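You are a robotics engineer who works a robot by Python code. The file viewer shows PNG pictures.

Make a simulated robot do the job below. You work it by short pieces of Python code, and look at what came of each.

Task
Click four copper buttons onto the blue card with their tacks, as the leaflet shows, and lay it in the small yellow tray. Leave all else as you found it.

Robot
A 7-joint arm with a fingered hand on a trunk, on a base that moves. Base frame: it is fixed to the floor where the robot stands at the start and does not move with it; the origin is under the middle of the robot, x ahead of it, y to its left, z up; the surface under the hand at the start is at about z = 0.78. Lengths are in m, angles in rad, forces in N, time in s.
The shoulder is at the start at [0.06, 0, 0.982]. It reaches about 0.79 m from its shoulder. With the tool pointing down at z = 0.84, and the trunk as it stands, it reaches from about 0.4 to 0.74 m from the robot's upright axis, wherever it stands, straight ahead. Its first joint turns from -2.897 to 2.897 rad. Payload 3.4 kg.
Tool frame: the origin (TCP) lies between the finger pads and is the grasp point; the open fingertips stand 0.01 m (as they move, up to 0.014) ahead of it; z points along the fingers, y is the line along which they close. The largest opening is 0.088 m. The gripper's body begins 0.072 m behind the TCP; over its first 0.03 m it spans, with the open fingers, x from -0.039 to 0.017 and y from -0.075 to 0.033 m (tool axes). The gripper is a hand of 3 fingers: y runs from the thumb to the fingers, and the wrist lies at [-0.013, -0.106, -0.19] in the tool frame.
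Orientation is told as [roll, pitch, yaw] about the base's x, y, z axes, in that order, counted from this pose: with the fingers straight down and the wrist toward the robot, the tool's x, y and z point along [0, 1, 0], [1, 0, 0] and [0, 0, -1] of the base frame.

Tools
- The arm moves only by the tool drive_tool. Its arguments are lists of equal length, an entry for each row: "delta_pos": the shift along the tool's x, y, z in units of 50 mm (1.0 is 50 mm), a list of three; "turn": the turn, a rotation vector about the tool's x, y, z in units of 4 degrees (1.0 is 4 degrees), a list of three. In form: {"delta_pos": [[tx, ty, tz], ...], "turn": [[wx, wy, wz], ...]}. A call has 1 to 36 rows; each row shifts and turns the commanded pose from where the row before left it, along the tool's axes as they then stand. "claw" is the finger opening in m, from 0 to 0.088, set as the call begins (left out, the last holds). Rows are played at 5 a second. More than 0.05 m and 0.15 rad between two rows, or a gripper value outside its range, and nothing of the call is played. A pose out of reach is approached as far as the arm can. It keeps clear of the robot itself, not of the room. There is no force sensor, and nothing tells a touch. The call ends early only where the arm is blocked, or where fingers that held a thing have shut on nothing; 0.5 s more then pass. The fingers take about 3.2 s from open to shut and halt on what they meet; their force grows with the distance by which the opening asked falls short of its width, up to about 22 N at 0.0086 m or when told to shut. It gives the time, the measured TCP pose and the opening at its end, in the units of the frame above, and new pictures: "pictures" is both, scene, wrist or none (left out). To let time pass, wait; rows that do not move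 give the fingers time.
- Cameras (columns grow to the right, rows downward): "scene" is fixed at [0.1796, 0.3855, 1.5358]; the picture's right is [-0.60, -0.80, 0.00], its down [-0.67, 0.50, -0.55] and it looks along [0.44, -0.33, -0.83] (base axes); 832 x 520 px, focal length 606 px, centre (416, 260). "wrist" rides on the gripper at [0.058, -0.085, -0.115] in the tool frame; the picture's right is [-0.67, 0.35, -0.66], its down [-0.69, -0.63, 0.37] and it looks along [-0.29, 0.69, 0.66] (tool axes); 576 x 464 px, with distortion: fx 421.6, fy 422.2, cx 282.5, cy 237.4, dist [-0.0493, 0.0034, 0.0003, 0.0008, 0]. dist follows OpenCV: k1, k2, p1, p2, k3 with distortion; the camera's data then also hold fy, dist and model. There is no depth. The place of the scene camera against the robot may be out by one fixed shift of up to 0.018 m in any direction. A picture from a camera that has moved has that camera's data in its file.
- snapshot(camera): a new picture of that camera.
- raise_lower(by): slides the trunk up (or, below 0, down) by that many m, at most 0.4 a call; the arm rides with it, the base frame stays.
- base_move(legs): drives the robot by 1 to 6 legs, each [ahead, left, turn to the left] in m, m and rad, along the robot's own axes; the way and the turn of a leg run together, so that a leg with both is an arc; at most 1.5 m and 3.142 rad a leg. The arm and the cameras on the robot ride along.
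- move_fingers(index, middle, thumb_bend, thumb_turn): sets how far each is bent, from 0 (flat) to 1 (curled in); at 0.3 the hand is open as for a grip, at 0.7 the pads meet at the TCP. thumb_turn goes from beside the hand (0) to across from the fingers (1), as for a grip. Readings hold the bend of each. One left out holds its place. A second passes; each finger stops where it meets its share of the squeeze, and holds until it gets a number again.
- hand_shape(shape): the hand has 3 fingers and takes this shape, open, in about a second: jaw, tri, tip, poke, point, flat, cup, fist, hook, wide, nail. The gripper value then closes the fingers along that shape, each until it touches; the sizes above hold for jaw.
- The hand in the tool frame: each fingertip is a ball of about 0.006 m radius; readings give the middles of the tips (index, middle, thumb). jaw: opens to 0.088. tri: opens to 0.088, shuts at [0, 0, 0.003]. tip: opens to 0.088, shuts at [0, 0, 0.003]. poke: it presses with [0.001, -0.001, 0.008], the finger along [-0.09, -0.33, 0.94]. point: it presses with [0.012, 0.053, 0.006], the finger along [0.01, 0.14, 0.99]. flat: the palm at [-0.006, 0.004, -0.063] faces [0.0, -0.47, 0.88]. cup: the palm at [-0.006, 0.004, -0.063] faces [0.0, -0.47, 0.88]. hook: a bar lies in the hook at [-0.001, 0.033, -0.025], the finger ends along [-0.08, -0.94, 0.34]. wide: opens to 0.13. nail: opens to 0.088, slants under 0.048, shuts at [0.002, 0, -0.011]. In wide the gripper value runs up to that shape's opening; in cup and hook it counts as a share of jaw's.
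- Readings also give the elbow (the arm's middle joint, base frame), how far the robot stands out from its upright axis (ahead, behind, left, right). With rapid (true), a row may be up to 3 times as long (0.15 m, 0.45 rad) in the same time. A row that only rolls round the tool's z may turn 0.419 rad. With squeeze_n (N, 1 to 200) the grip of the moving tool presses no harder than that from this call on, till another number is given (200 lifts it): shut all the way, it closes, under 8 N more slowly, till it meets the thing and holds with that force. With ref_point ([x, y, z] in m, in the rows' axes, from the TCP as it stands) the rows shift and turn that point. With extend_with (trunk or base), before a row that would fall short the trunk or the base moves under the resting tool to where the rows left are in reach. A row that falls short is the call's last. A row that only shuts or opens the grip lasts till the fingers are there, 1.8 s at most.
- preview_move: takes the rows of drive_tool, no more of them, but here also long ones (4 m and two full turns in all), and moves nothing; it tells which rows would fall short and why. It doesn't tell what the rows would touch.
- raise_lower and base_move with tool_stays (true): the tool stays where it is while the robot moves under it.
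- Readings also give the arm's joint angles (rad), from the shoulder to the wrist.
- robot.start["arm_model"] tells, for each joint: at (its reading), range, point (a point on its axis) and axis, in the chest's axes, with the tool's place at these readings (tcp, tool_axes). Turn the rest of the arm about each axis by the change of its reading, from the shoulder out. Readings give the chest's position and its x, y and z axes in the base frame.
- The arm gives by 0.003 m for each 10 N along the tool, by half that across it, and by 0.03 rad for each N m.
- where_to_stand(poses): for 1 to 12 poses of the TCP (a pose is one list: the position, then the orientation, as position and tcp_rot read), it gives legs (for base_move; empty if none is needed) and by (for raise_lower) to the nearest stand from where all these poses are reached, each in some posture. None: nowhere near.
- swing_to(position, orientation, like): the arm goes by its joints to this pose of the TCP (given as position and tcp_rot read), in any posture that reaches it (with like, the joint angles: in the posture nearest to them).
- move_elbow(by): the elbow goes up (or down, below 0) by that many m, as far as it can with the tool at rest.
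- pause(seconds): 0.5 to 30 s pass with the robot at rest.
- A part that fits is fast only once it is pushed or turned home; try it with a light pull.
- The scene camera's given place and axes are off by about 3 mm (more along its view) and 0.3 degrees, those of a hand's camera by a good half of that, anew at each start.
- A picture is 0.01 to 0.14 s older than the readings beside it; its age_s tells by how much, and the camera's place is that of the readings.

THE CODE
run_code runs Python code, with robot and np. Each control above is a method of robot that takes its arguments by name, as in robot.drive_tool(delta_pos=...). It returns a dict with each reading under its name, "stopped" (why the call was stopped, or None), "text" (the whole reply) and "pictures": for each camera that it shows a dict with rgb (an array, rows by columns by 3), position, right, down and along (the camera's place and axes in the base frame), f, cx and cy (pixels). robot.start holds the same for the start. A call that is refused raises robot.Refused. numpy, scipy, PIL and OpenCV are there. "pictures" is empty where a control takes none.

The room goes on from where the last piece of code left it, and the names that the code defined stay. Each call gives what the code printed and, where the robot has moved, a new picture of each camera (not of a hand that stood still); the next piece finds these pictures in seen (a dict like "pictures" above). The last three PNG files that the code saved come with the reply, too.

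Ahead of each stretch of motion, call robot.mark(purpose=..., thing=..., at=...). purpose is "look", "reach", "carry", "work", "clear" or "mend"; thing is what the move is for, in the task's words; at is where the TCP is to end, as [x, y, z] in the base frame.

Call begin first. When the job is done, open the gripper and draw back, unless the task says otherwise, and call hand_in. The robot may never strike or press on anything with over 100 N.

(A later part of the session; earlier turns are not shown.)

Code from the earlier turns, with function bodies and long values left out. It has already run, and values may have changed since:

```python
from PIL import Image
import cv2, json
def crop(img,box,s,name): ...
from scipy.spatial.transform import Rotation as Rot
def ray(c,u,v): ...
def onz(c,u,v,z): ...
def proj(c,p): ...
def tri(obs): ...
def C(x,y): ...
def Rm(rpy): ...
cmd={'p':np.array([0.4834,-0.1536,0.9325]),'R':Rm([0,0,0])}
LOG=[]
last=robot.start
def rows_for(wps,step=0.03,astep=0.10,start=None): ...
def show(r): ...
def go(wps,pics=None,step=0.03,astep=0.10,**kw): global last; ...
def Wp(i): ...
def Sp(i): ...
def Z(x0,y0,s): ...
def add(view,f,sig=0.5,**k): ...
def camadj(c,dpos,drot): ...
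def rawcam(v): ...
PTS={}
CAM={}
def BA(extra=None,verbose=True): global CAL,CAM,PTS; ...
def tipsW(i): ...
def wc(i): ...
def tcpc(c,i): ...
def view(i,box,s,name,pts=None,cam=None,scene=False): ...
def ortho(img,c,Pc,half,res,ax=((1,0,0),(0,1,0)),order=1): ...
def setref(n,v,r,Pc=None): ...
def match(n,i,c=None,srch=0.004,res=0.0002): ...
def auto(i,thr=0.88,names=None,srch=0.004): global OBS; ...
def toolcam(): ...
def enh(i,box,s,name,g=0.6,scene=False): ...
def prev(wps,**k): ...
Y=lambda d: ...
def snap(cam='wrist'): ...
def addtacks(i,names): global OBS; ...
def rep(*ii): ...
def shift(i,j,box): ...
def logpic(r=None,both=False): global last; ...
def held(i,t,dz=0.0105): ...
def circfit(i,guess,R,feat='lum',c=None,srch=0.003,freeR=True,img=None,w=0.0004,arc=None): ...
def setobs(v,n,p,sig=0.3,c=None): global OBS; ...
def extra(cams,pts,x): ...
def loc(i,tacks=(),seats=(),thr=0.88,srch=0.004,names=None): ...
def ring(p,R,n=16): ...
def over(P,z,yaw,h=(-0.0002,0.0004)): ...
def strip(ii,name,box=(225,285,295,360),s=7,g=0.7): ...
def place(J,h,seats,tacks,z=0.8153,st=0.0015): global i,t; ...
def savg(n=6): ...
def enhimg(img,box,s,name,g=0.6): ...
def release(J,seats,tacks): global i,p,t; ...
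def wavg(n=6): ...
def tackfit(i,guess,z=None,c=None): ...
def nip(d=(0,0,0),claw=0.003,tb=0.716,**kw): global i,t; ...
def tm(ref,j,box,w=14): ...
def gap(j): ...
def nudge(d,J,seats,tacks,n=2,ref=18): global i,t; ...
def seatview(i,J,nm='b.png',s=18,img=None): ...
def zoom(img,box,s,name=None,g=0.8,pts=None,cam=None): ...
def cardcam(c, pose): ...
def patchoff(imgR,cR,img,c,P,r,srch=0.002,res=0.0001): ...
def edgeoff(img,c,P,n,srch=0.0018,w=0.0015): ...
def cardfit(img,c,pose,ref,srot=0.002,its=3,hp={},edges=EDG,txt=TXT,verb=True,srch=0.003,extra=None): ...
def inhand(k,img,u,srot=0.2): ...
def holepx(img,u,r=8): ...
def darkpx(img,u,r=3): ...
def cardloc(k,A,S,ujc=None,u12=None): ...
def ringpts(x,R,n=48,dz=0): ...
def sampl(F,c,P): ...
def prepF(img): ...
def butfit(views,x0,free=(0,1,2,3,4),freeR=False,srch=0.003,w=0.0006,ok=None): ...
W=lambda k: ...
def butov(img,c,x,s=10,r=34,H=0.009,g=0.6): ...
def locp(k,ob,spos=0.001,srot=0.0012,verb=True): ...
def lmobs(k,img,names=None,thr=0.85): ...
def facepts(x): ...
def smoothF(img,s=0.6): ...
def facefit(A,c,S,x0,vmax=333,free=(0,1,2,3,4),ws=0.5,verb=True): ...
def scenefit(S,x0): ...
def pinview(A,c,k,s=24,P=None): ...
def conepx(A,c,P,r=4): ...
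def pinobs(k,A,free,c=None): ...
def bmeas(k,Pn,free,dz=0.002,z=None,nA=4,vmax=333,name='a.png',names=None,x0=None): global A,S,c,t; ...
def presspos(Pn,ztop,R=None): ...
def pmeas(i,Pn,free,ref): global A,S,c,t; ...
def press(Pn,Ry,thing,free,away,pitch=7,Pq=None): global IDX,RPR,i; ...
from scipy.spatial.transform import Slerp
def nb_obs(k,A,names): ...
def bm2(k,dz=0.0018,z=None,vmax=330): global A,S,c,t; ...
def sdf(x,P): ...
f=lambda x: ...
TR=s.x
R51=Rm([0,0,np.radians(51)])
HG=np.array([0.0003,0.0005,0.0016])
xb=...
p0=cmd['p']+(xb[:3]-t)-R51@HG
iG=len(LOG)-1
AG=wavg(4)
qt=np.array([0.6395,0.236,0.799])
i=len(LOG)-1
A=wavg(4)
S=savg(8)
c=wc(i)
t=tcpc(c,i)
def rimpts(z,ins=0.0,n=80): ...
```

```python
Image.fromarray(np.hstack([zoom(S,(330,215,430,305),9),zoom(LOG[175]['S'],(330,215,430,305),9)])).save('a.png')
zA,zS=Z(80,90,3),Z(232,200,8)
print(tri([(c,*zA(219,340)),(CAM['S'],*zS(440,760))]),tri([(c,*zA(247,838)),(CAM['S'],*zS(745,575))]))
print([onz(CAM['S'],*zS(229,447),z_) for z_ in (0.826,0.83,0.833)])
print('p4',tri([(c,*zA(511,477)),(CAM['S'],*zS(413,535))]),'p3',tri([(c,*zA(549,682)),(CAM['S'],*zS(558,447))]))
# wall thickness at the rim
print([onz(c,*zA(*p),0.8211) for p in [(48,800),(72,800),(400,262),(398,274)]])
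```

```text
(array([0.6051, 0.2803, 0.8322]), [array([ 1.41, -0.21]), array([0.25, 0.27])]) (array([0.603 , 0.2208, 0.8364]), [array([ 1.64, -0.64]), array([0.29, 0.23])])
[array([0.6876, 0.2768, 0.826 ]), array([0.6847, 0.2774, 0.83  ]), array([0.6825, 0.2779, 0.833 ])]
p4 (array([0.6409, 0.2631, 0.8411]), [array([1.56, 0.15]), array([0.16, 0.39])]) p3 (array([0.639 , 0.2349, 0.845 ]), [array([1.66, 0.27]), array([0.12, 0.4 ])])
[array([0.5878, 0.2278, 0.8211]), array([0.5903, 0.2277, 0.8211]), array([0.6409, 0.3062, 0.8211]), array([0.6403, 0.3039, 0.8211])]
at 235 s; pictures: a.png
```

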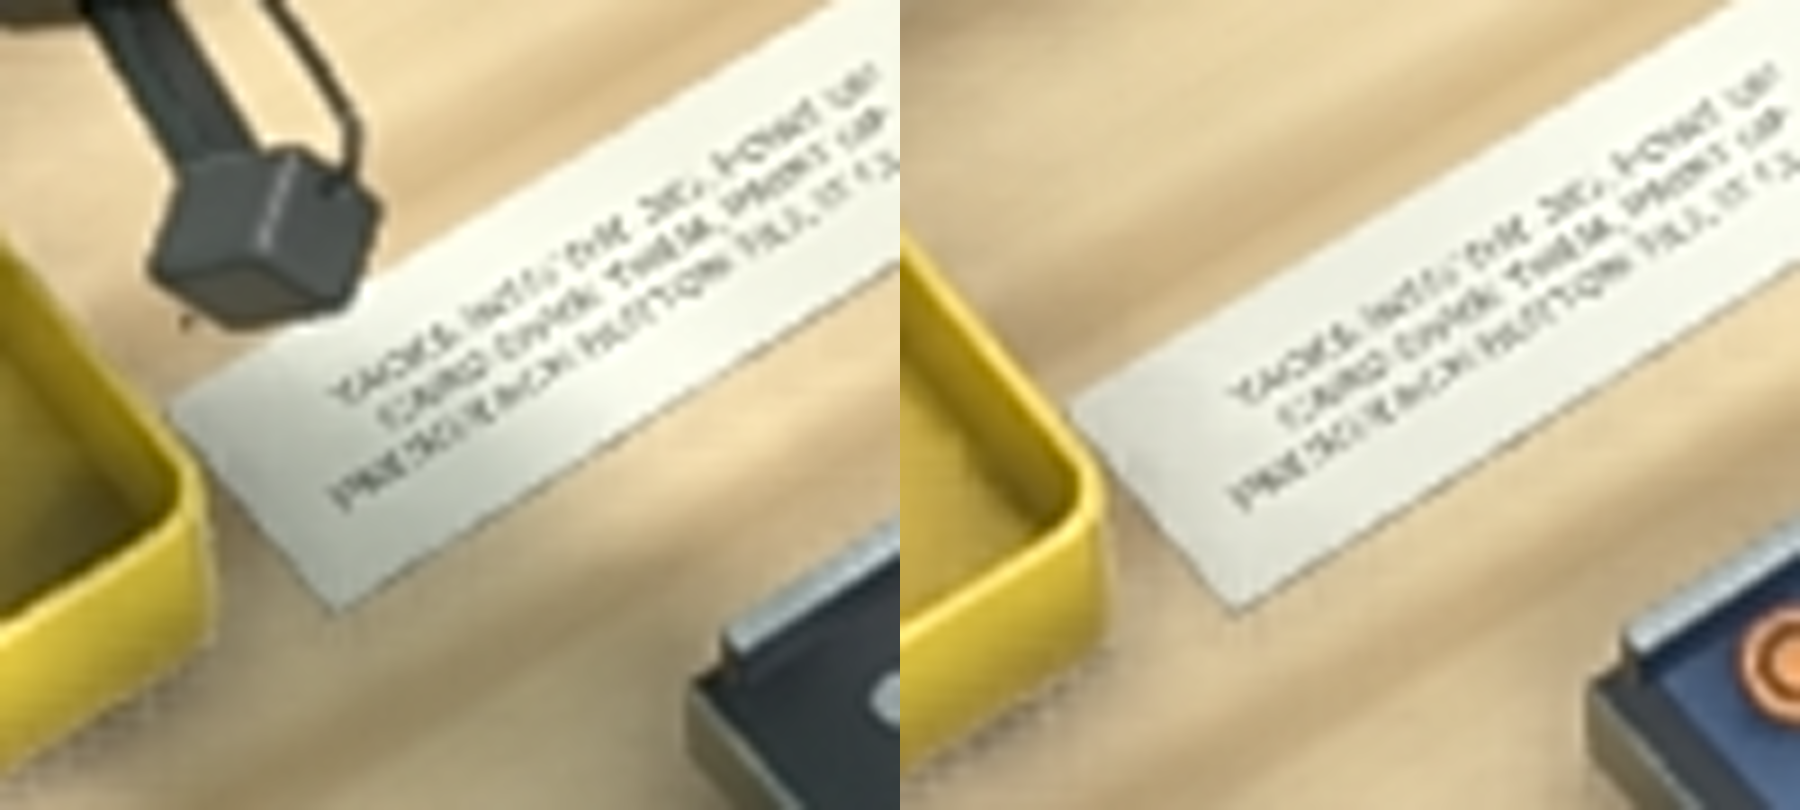

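```python
print(onz(CAM['S'],350,250,0.784), proj(c,onz(CAM['S'],350,250,0.784)))
S8=savg(16);S0=LOG[175]['S']
box=(335,235,367,267)
rat=S8/S0
r_=rat[box[1]:box[3],box[0]:box[2]];r_=np.clip((r_-np.median(r_))*400+128,0,255).astype(np.uint8)
Image.fromarray(np.hstack([zoom(S8,box,18),zoom(S0,box,18),cv2.resize(r_,None,fx=18,fy=18,interpolation=cv2.INTER_NEAREST)])).save('a.png')
S00=robot.start['pictures']['scene']['rgb']
Image.fromarray(np.hstack([zoom(LOG[187]['S'],(525,250,580,305),12),zoom(LOG[181]['S'],(500,275,555,330),12)])).save('b.png')
zoom(S00,(480,220,610,315),9,'c.png');
```

```text
[0.6454 0.1575 0.784 ] [210.9259 537.4941]
code204:4: RuntimeWarning: divide by zero encountered in divide
  rat=S8/S0
code204:4: RuntimeWarning: invalid value encountered in divide
  rat=S8/S0
code204:5: RuntimeWarning: invalid value encountered in cast
  r_=rat[box[1]:box[3],box[0]:box[2]];r_=np.clip((r_-np.median(r_))*400+128,0,255).astype(np.uint8)
at 235 s; pictures: a.png, b.png, c.png
```

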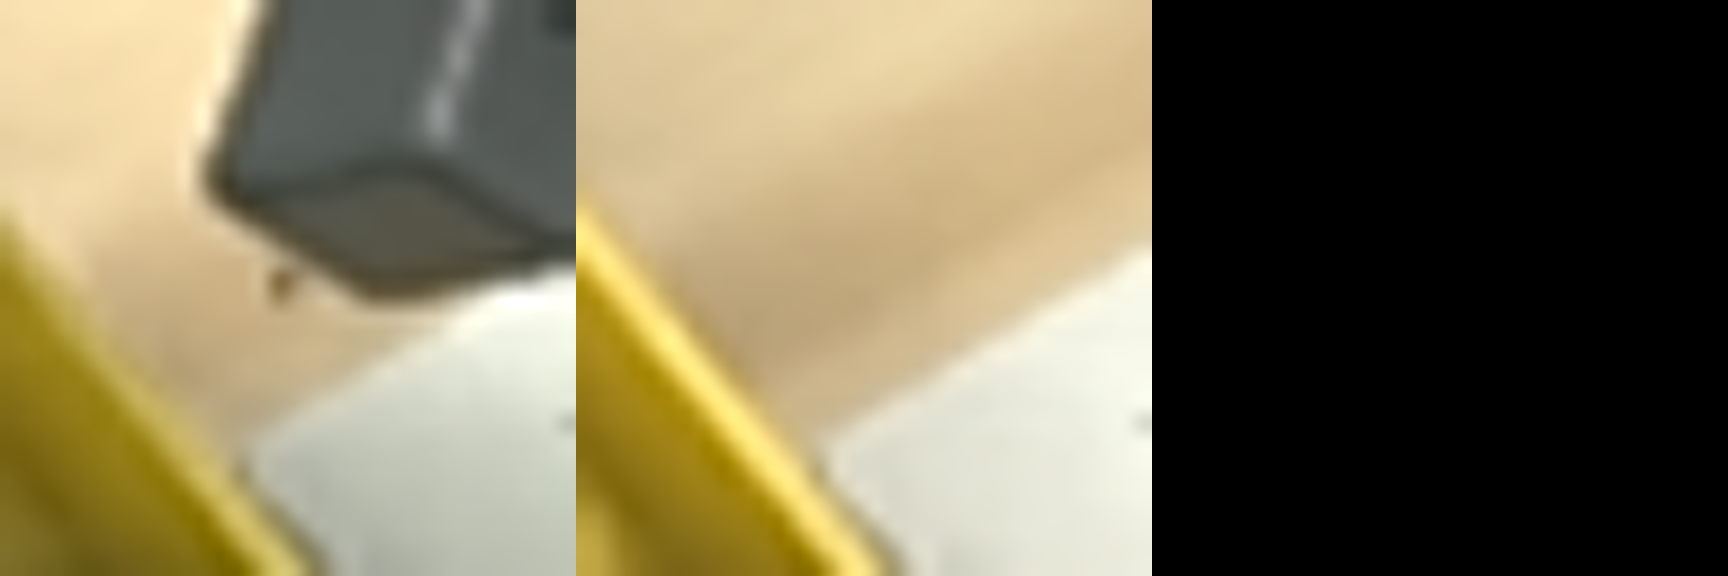

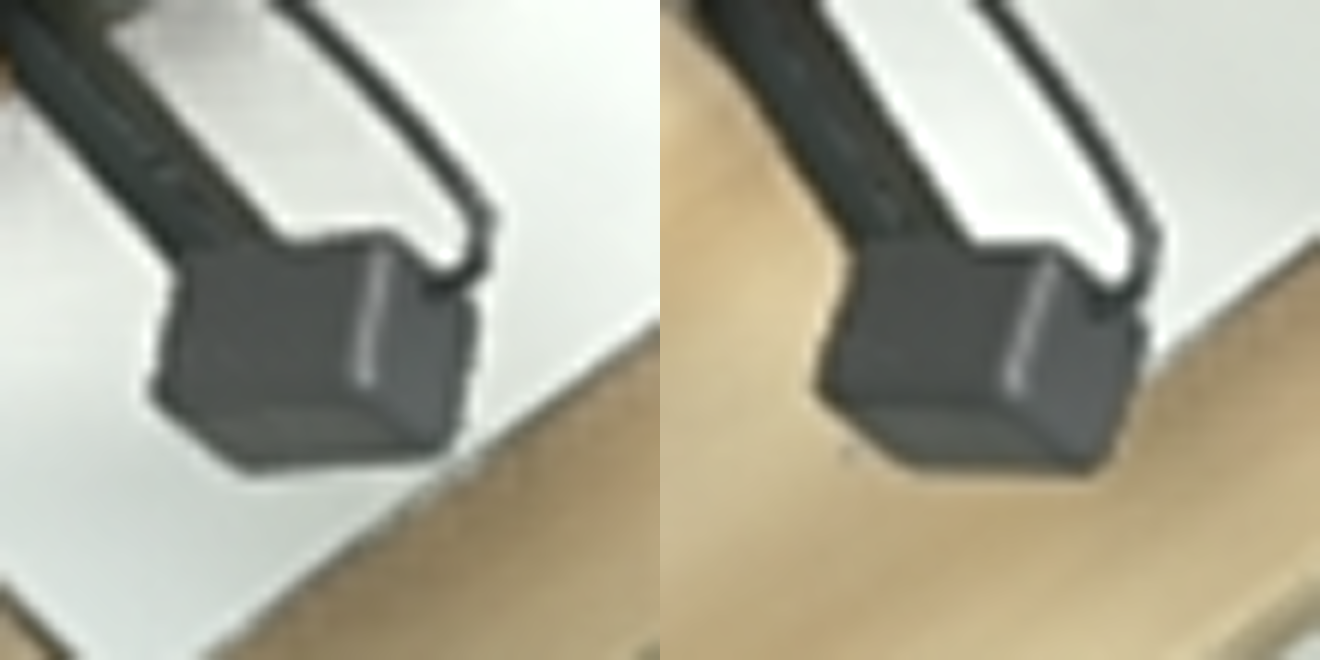

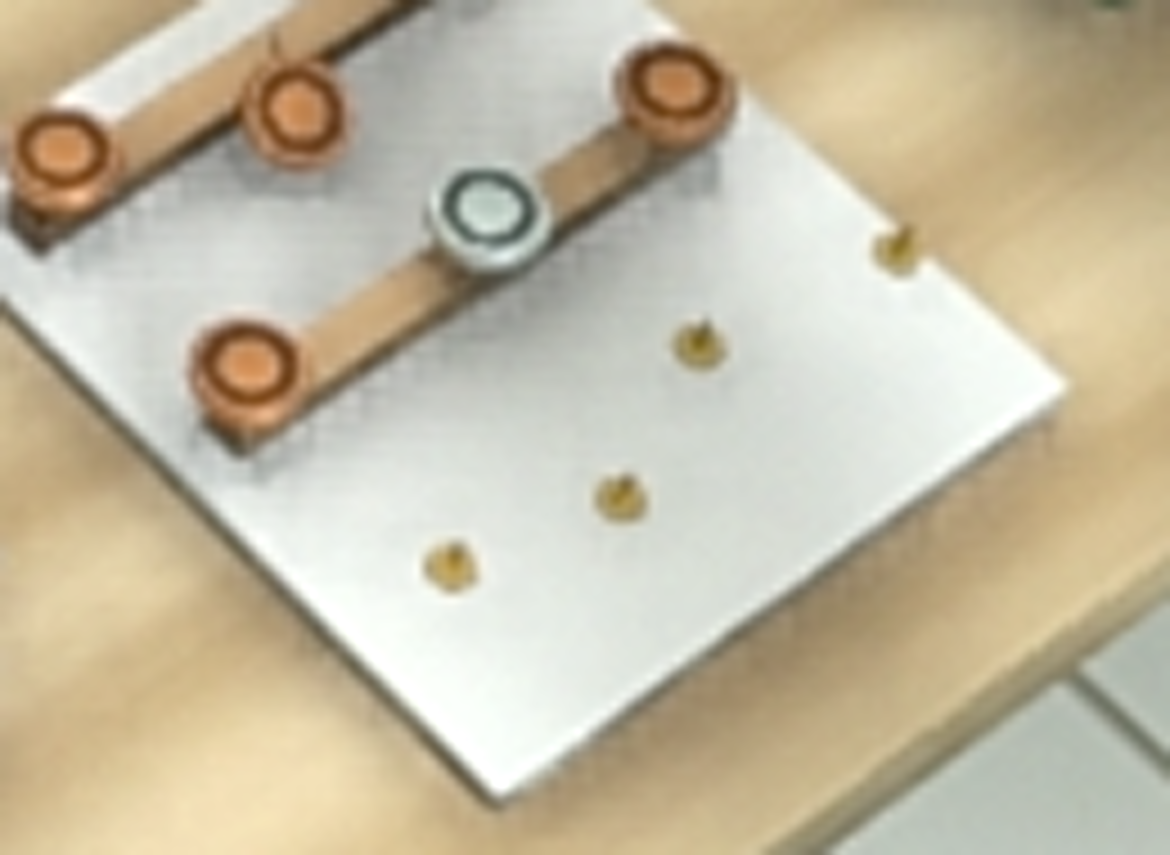

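```python
A188=A
RL=R51@Rot.from_rotvec([np.radians(-4),0,0]).as_matrix()
qt=np.array([0.638,0.236,0.8005])
robot.mark(purpose='carry',thing='blue card',at=qt.tolist())
go([(qt+[0,0,0.036],Slerp([0,1],Rot.from_matrix([R51,RL]))(0.3).as_matrix()),(qt+[0,0,0.010],RL,0.014),(qt+[0,0,0.004],),(qt+[0,0,0.0012],),(qt,)],pics='wrist');i=len(LOG)-1
A=wavg(4);S=savg(8);LOG[i]['A']=A;LOG[i]['S']=S
c=wc(i);t=tcpc(c,i);print(t)
Image.fromarray(np.hstack([zoom(A188,(130,180,340,420),4),zoom(A,(130,180,340,420),4)])).save('a.png')
zoom(S,(232,200,372,336),8,'c.png');
```

```text
# 189 t 237.1 stop None pos [0.6386, 0.234, 0.7989] rot [-0.003, -0.068, 0.883] open 0.0141 cmd [0.638  0.236  0.8005] 
  tips [[-0.0001, 0.0141, 0.0028], [-0.0064, -0.0033, -0.046], [0.0003, -0.0139, 0.0031]] bend [0.62, 0.98, 0.64, 1.0]
[0.6396 0.2342 0.7995]
at 237 s; pictures: scene, wrist, a.png, c.png
```

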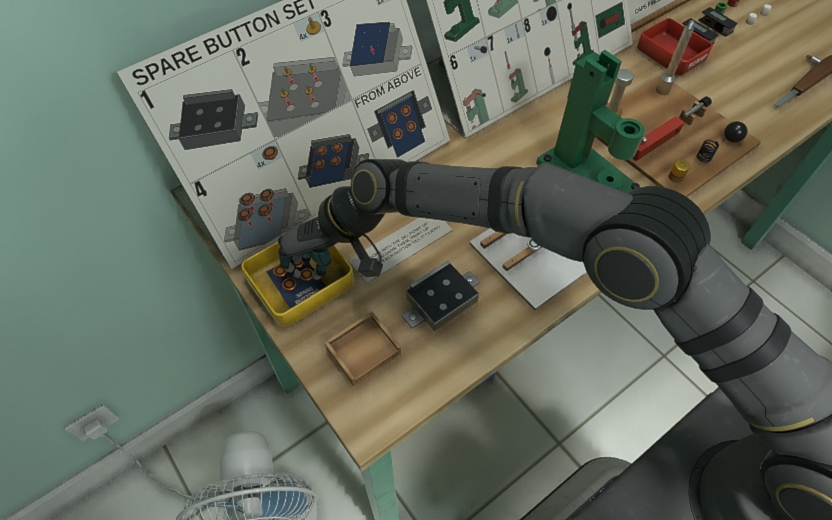

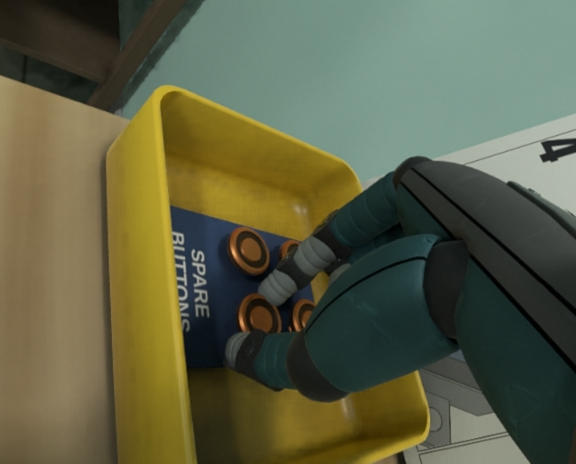

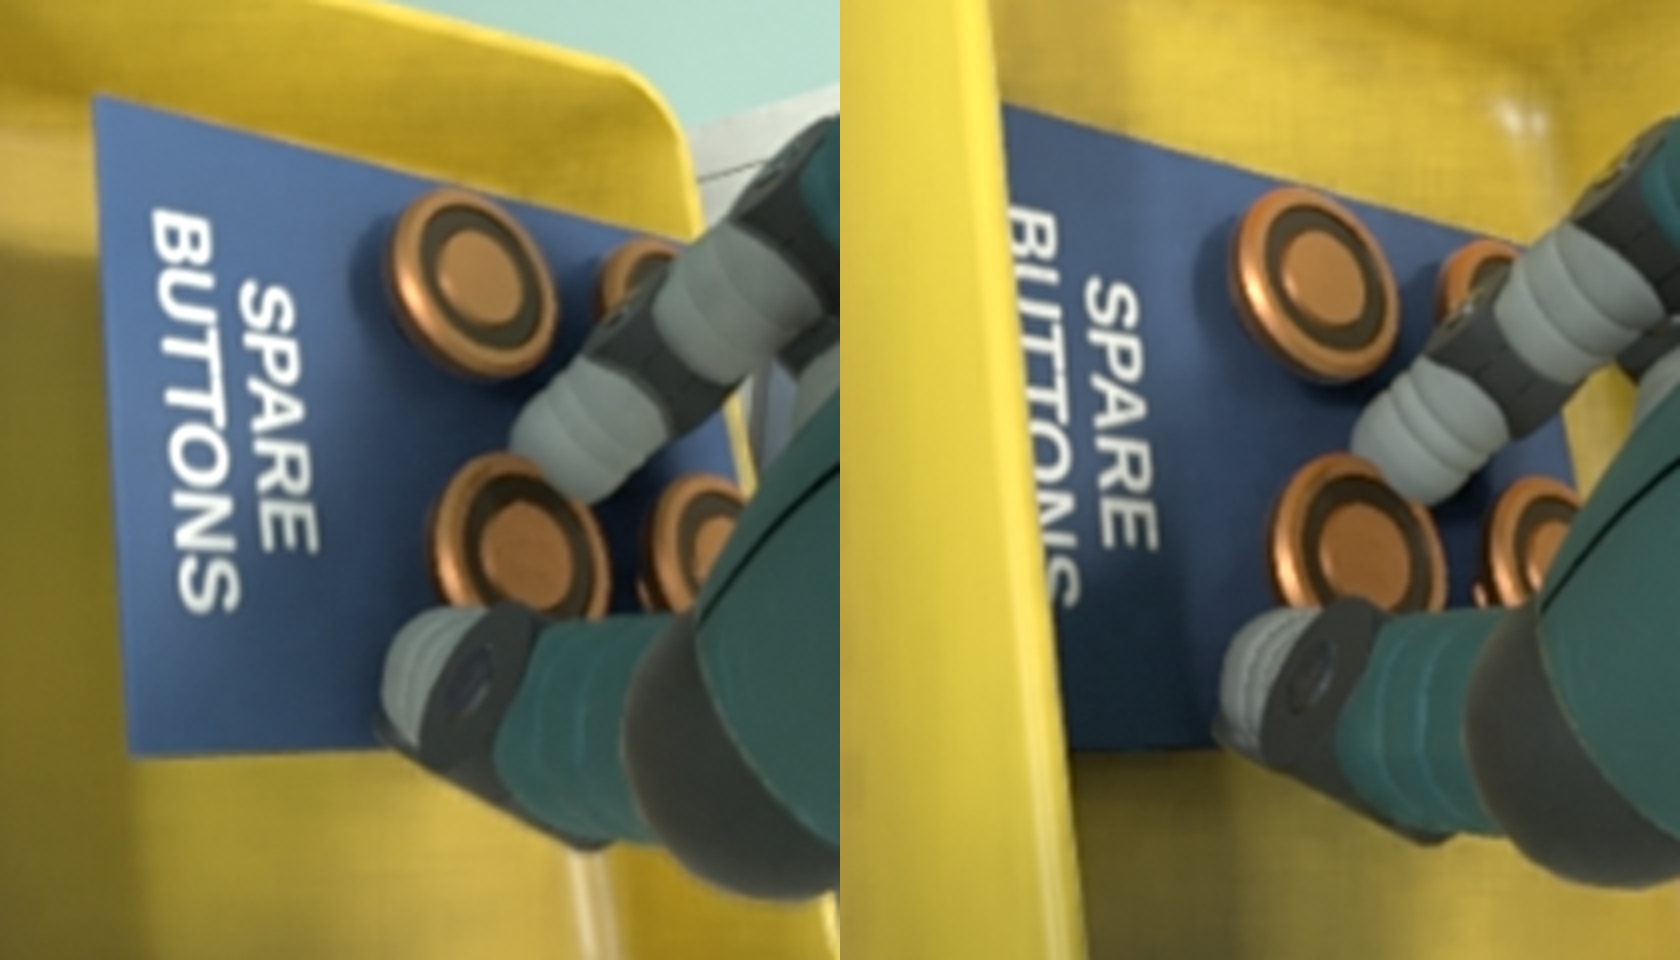

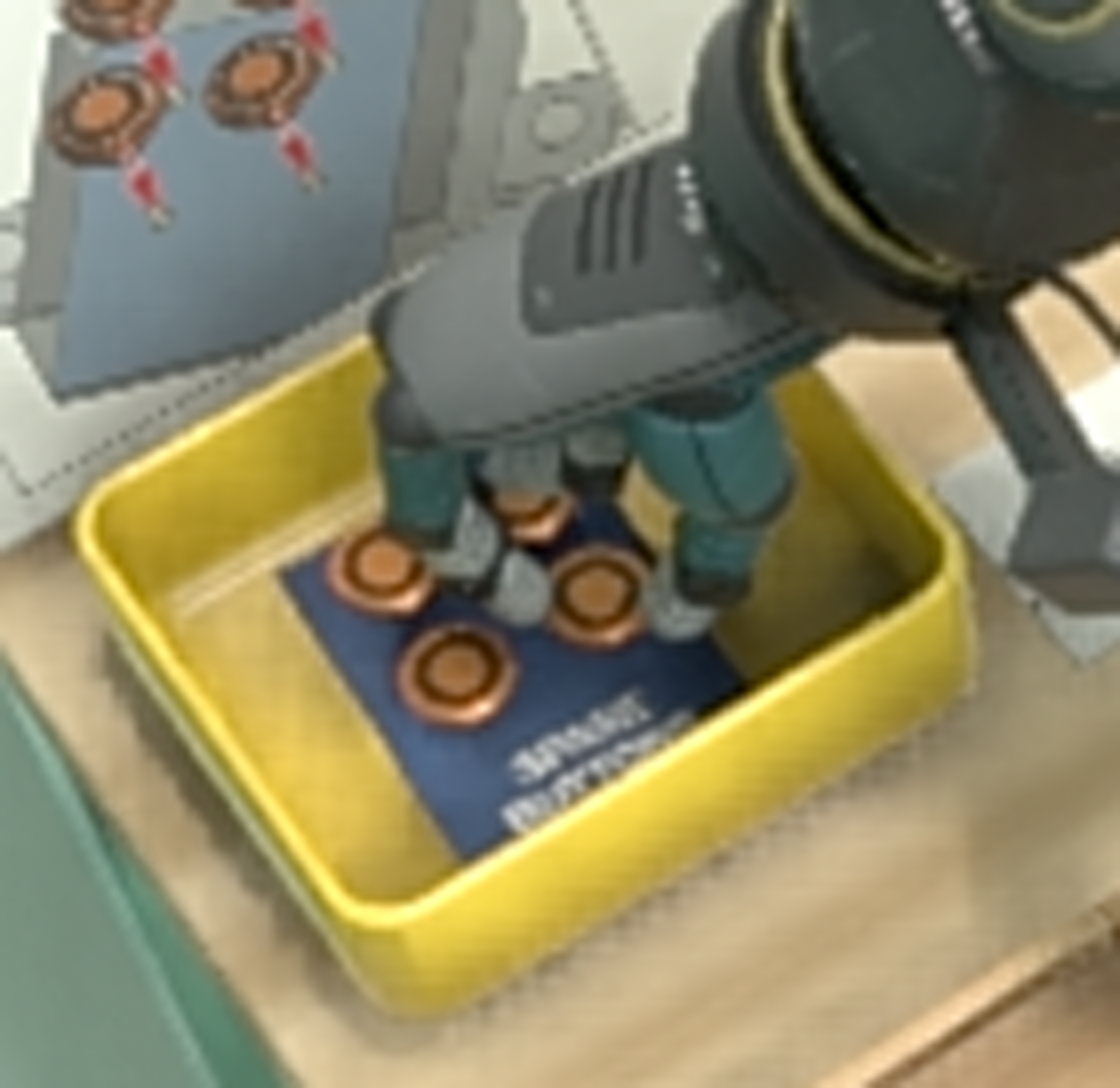

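```python
A189=A
qf=qt+[0,0,-0.0016]
go([(qt+[0,0,-0.0008],),(qf,)],pics='wrist');A190=wavg(3)
robot.mark(purpose='clear',thing='blue card',at=[0.59,0.17,0.90])
go([(qf,)]*2,claw=0.025,pics='wrist');i=len(LOG)-1
A=wavg(4);S=savg(8);LOG[i]['A']=A;LOG[i]['S']=S
Image.fromarray(np.hstack([zoom(a_,(170,190,330,400),4) for a_ in (A189,A190,A)])).save('a.png')
zoom(S,(232,200,372,336),8,'c.png');
```

```text
# 190 t 237.9 stop None pos [0.638, 0.2334, 0.7973] rot [-0.003, -0.068, 0.883] open 0.0169 cmd [0.638  0.236  0.7989] 
  tips [[0.0005, 0.015, 0.0028], [-0.0062, -0.0027, -0.0435], [-0.0001, -0.0135, 0.0022]] bend [0.61, 0.96, 0.63, 1.0]
# 191 t 239.3 stop None pos [0.6378, 0.2333, 0.797] rot [-0.004, -0.065, 0.882] open 0.0228 cmd [0.638  0.236  0.7989] 
  tips [[0.0007, 0.0183, 0.0036], [-0.0062, -0.0027, -0.0435], [-0.0006, -0.0177, 0.0013]] bend [0.58, 0.96, 0.6, 1.0]
at 239 s; pictures: scene, wrist, a.png, c.png
```

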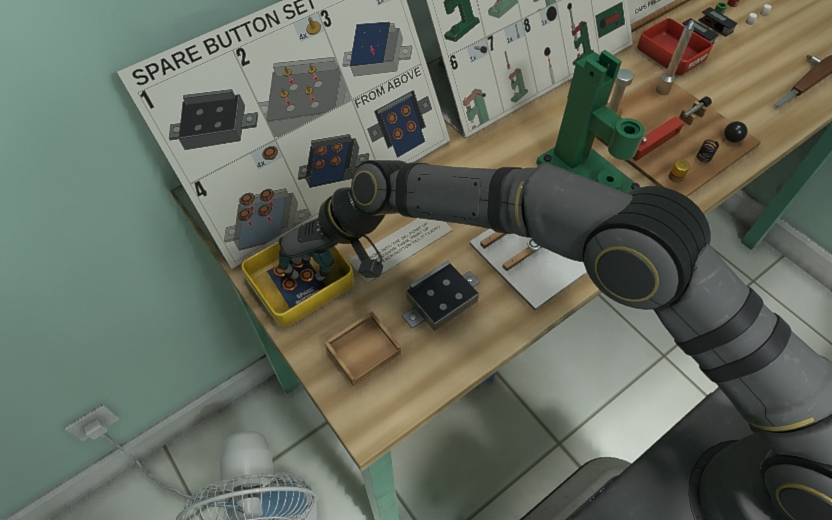

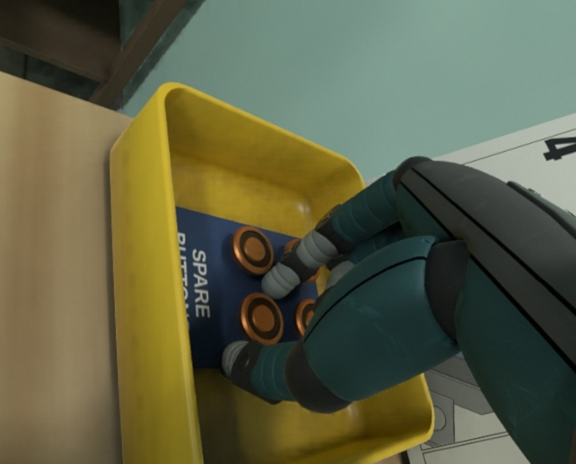

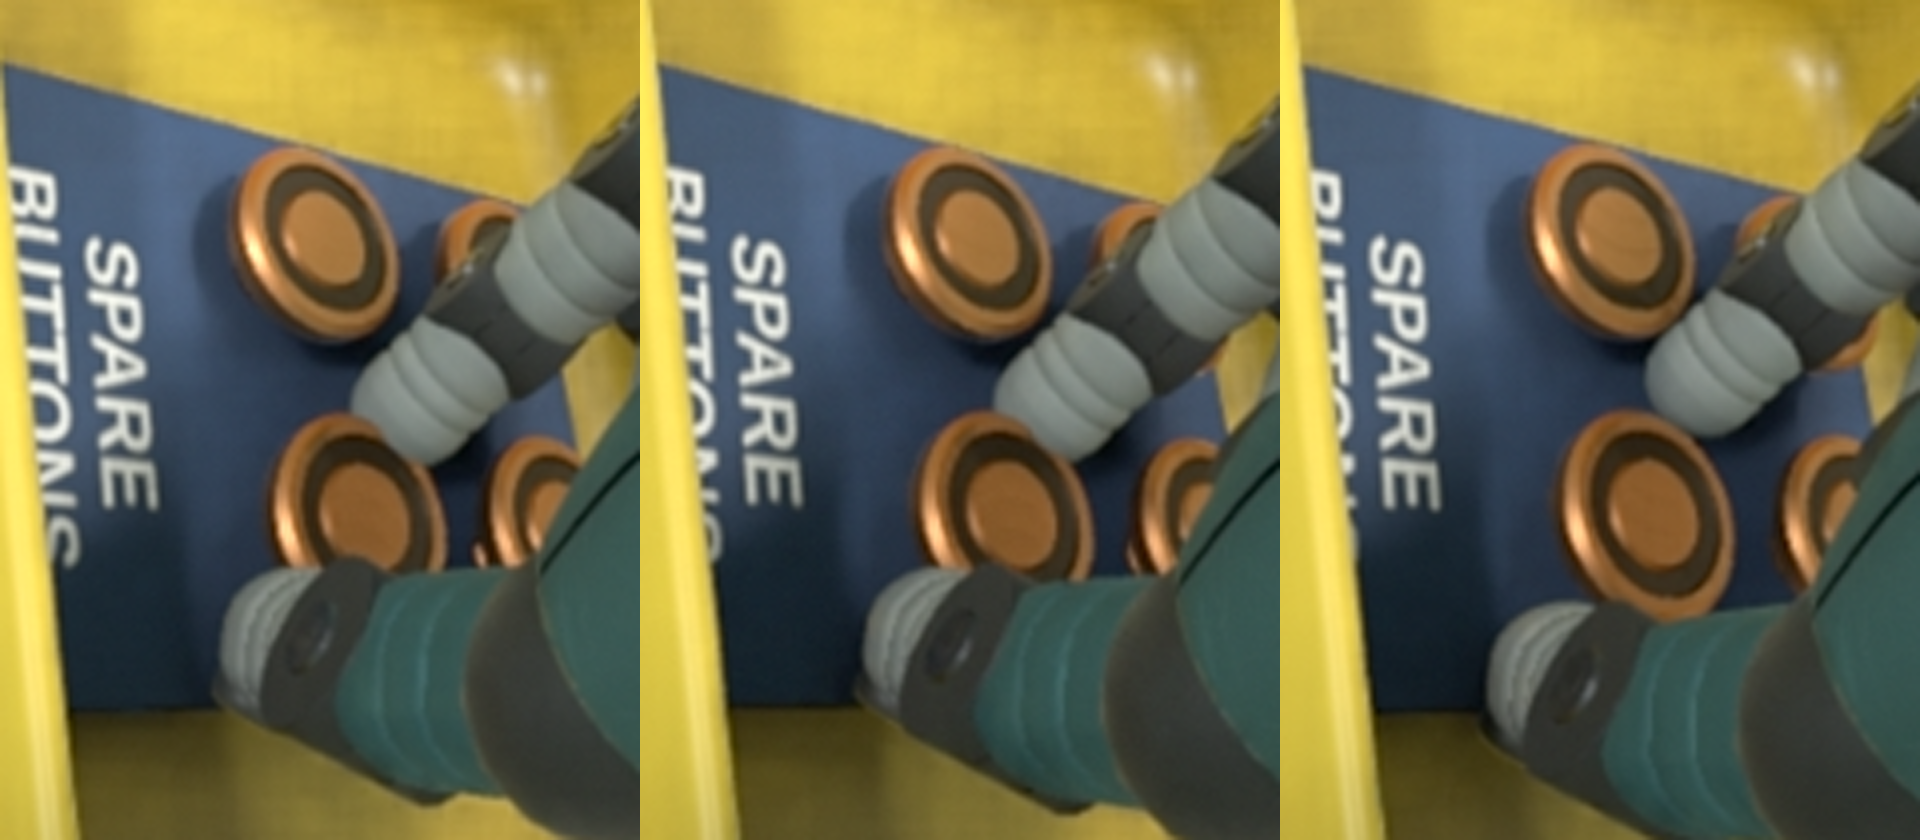

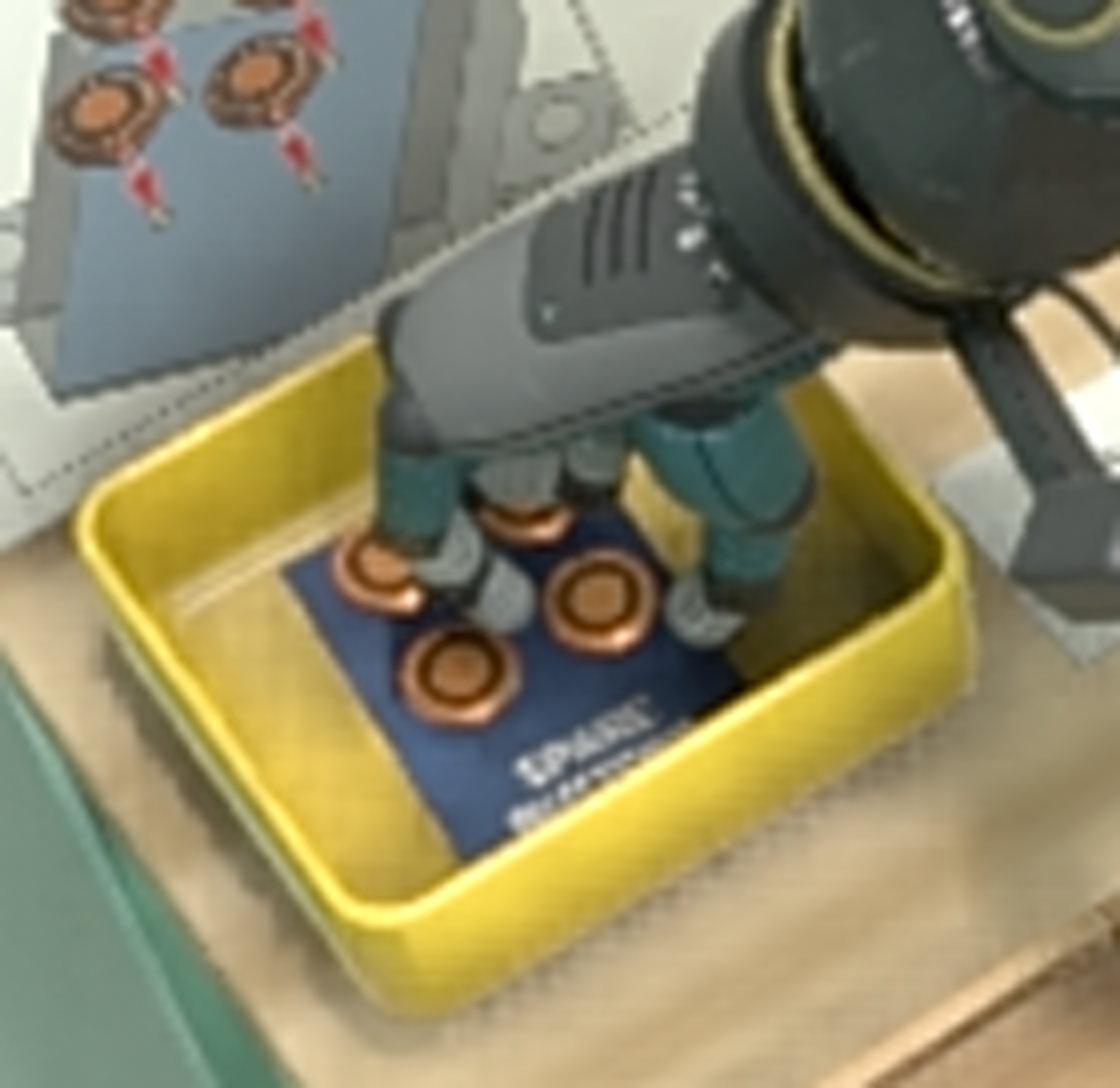

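```python
qe=np.array([0.575,0.165,0.905])
robot.mark(purpose='clear',thing='blue card',at=qe.tolist())
go([(qf+[0,0,0.004],),(qf+[0,0,0.013],),(qf+[0,0,0.032],),(qf+[-0.006,-0.006,0.056],)],pics='wrist');i1=len(LOG)-1
A1=wavg(4)
go([(qe,None,0.022)],claw=0.07,pics='wrist');i=len(LOG)-1
A=wavg(4);S=savg(10);LOG[i]['A']=A;LOG[i]['S']=S
Image.fromarray(np.hstack([zoom(A1,(100,200,330,440),4),zoom(A,(130,90,360,330),4)])).save('a.png')
zoom(S,(232,212,364,336),9,'b.png')
Image.fromarray(np.vstack([S00,S.astype(np.uint8)])).resize((1248,1560),Image.BICUBIC).save('c.png')
```

```text
# 192 t 240.6 stop None pos [0.6323, 0.2276, 0.8542] rot [-0.005, -0.068, 0.884] open 0.0237 cmd [0.632  0.23   0.8549] 
  tips [[0.0007, 0.0183, 0.0036], [-0.0067, -0.0045, -0.0408], [-0.0007, -0.019, 0.0021]] bend [0.58, 0.93, 0.59, 1.0]
# 193 t 242.1 stop None pos [0.575, 0.1647, 0.9047] rot [-0.003, -0.068, 0.884] open 0.0723 cmd [0.575 0.165 0.905] 
  tips [[0.0, 0.0407, 0.0034], [-0.0072, -0.0023, -0.0399], [-0.0003, -0.0424, 0.0034]] bend [0.37, 0.93, 0.37, 0.99]
at 242 s; pictures: scene, wrist, a.png, b.png, c.png
```

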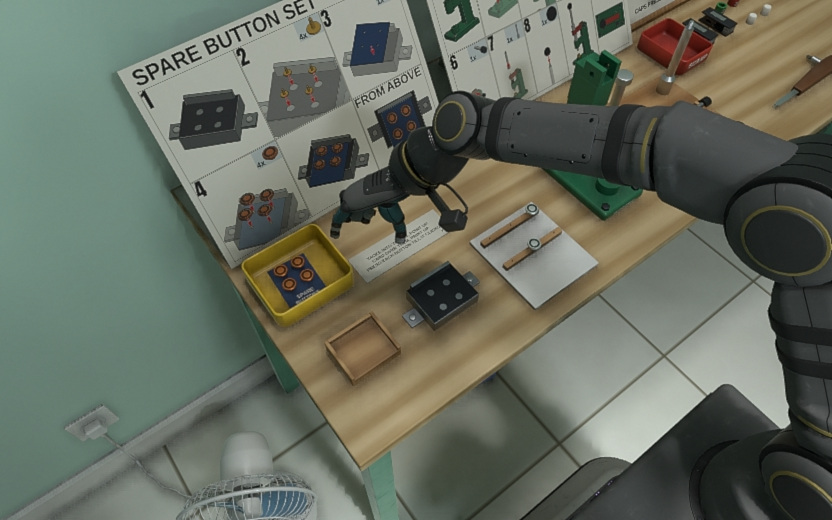

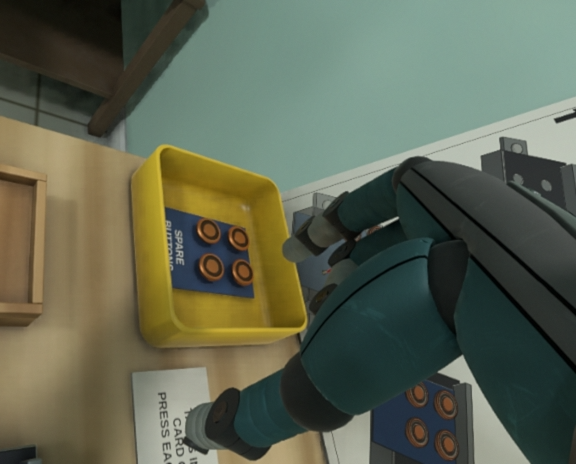

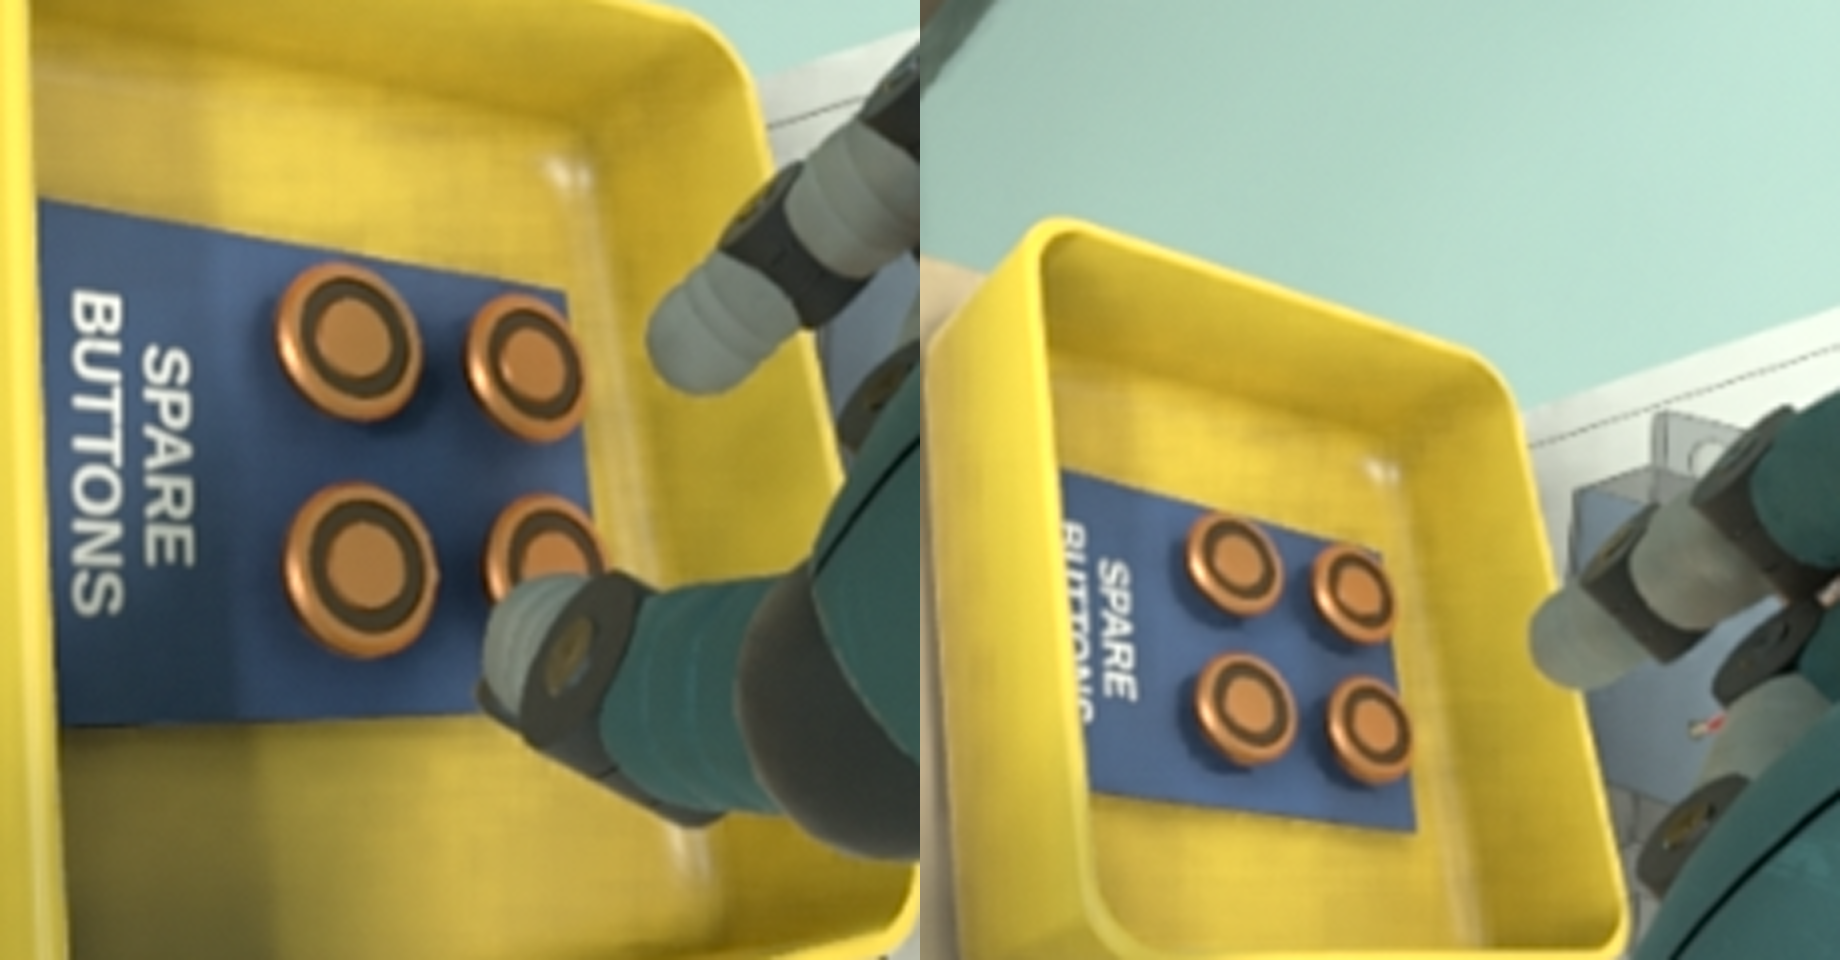

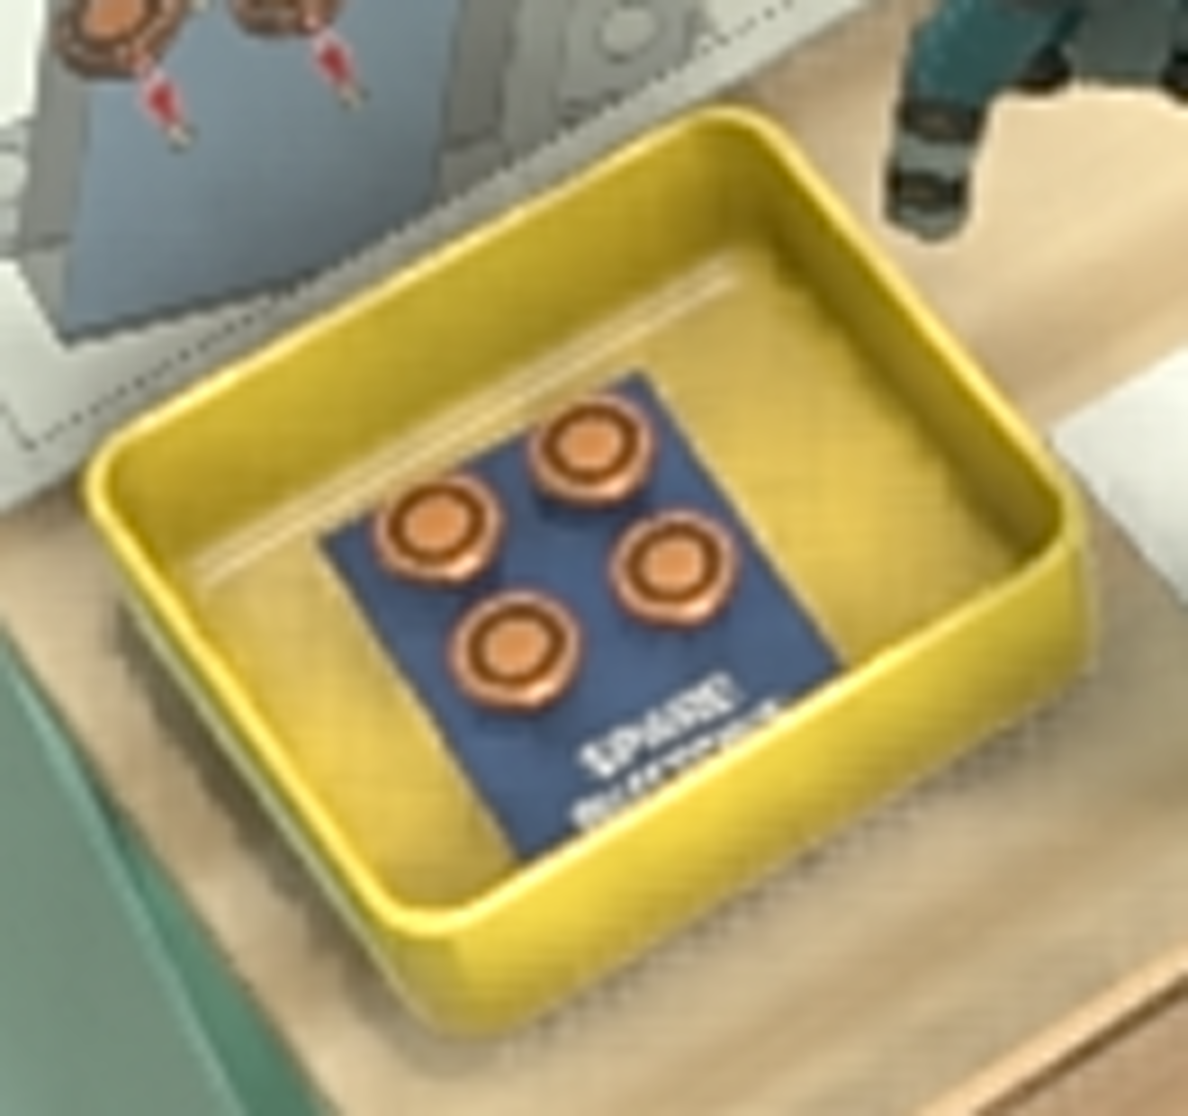

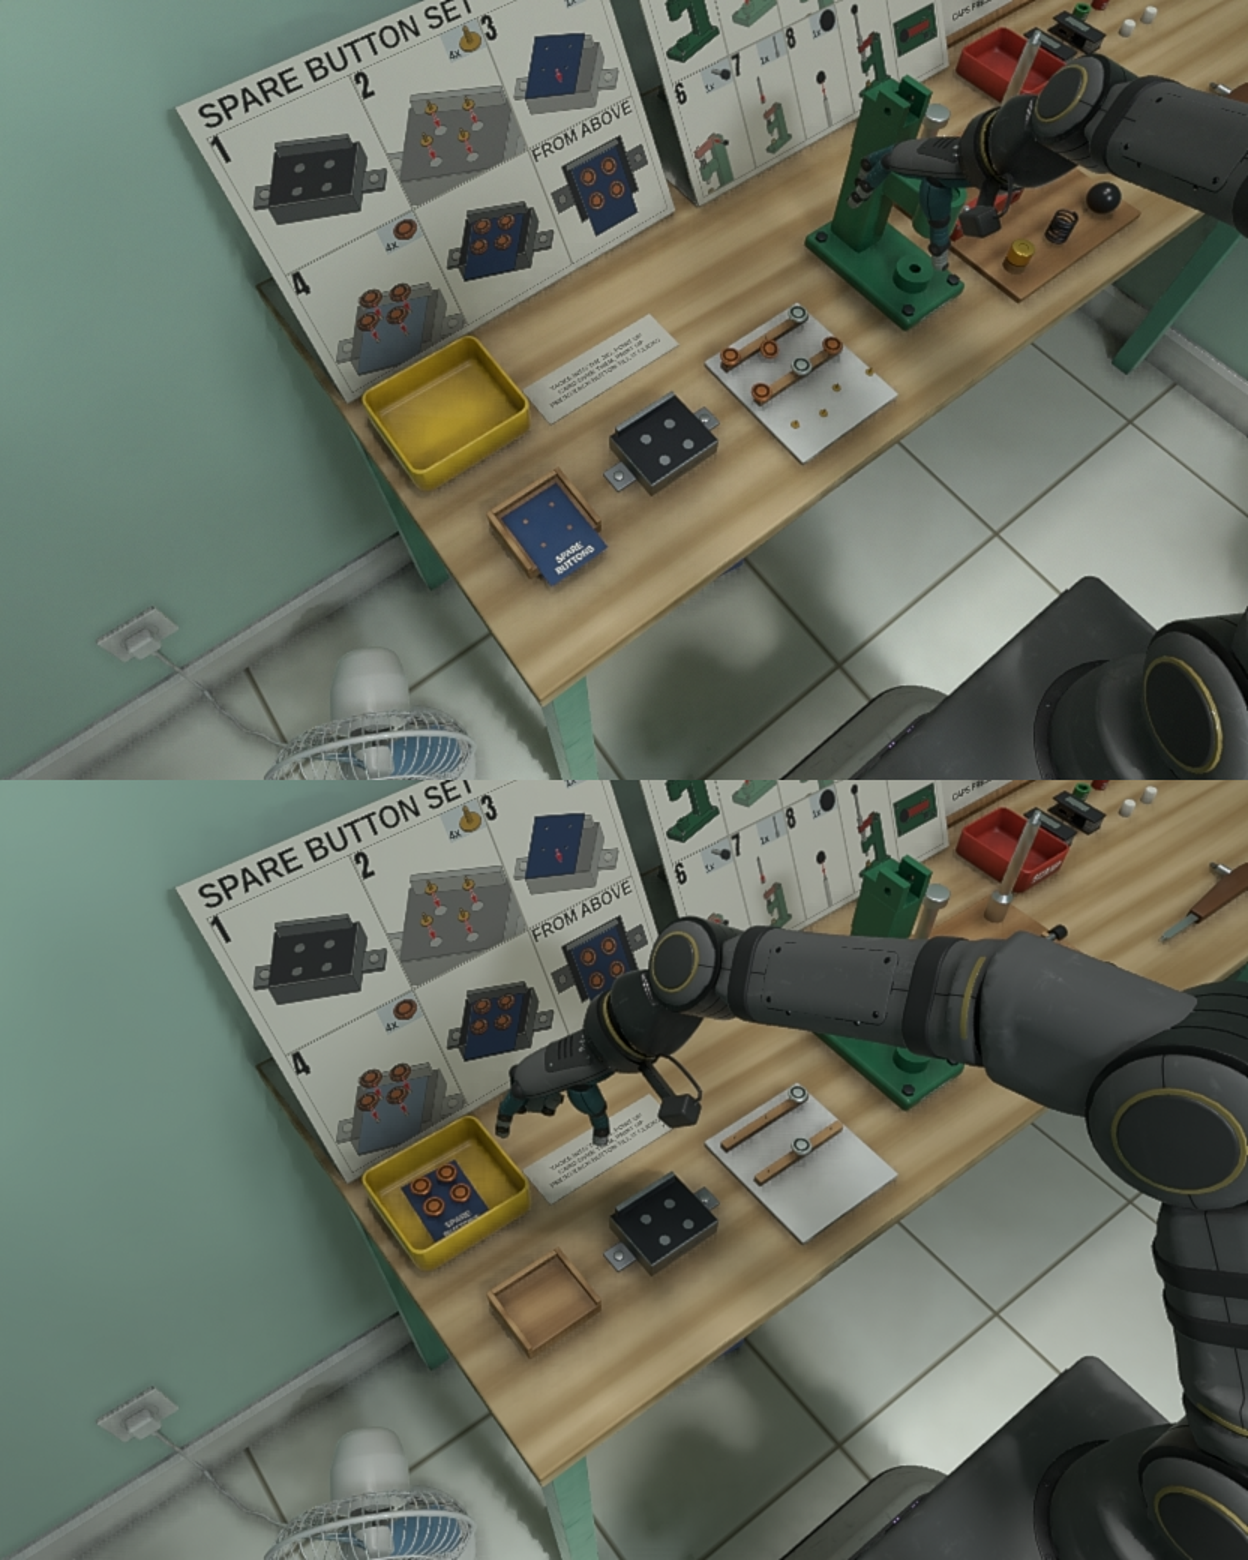

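```python
c=wc(i);c1=wc(i1);zS=Z(232,212,9);out={}
for n,us,uw in [('p1',(437,521),(239,238.5)),('p2',(591,445),(243.5,272)),('p3',(673,562),(212,267)),('p4',(516,647),(209,230.5))]:
    g,_=tri([(CAM['S'],*zS(*us)),(c,*uw)])
    xs_,e=scenefit(S,np.r_[g,0,0]);xs_[1]+=0.00026
    xw=facefit(A,c,None,np.r_[g,0,0],free=(0,1,3,4),vmax=470,verb=False)
    P,_=tri([(c,*proj(c,xw[:3])),(CAM['S'],*proj(CAM['S'],xs_[:3]))]);out[n]=P;print(n,P,'tilt',np.degrees(xw[3:5]).round(1))
print([round(np.linalg.norm(out[a]-out[b])*1000,1) for a,b in [('p1','p2'),('p2','p3'),('p3','p4'),('p4','p1')]])
```

```text
p1 [0.6696 0.2614 0.7958] tilt [0.1 0.1]
p2 [0.668  0.2337 0.7956] tilt [ 0.2 -0.2]
p3 [0.64   0.2349 0.7956] tilt [0.4 0.1]
p4 [0.6416 0.263  0.7961] tilt [0.2 0. ]
[np.float64(27.8), np.float64(28.0), np.float64(28.1), np.float64(28.0)]
at 242 s; pictures: none, as the robot has not moved
```

Request:
hand_in()

```text
Handed in.
```

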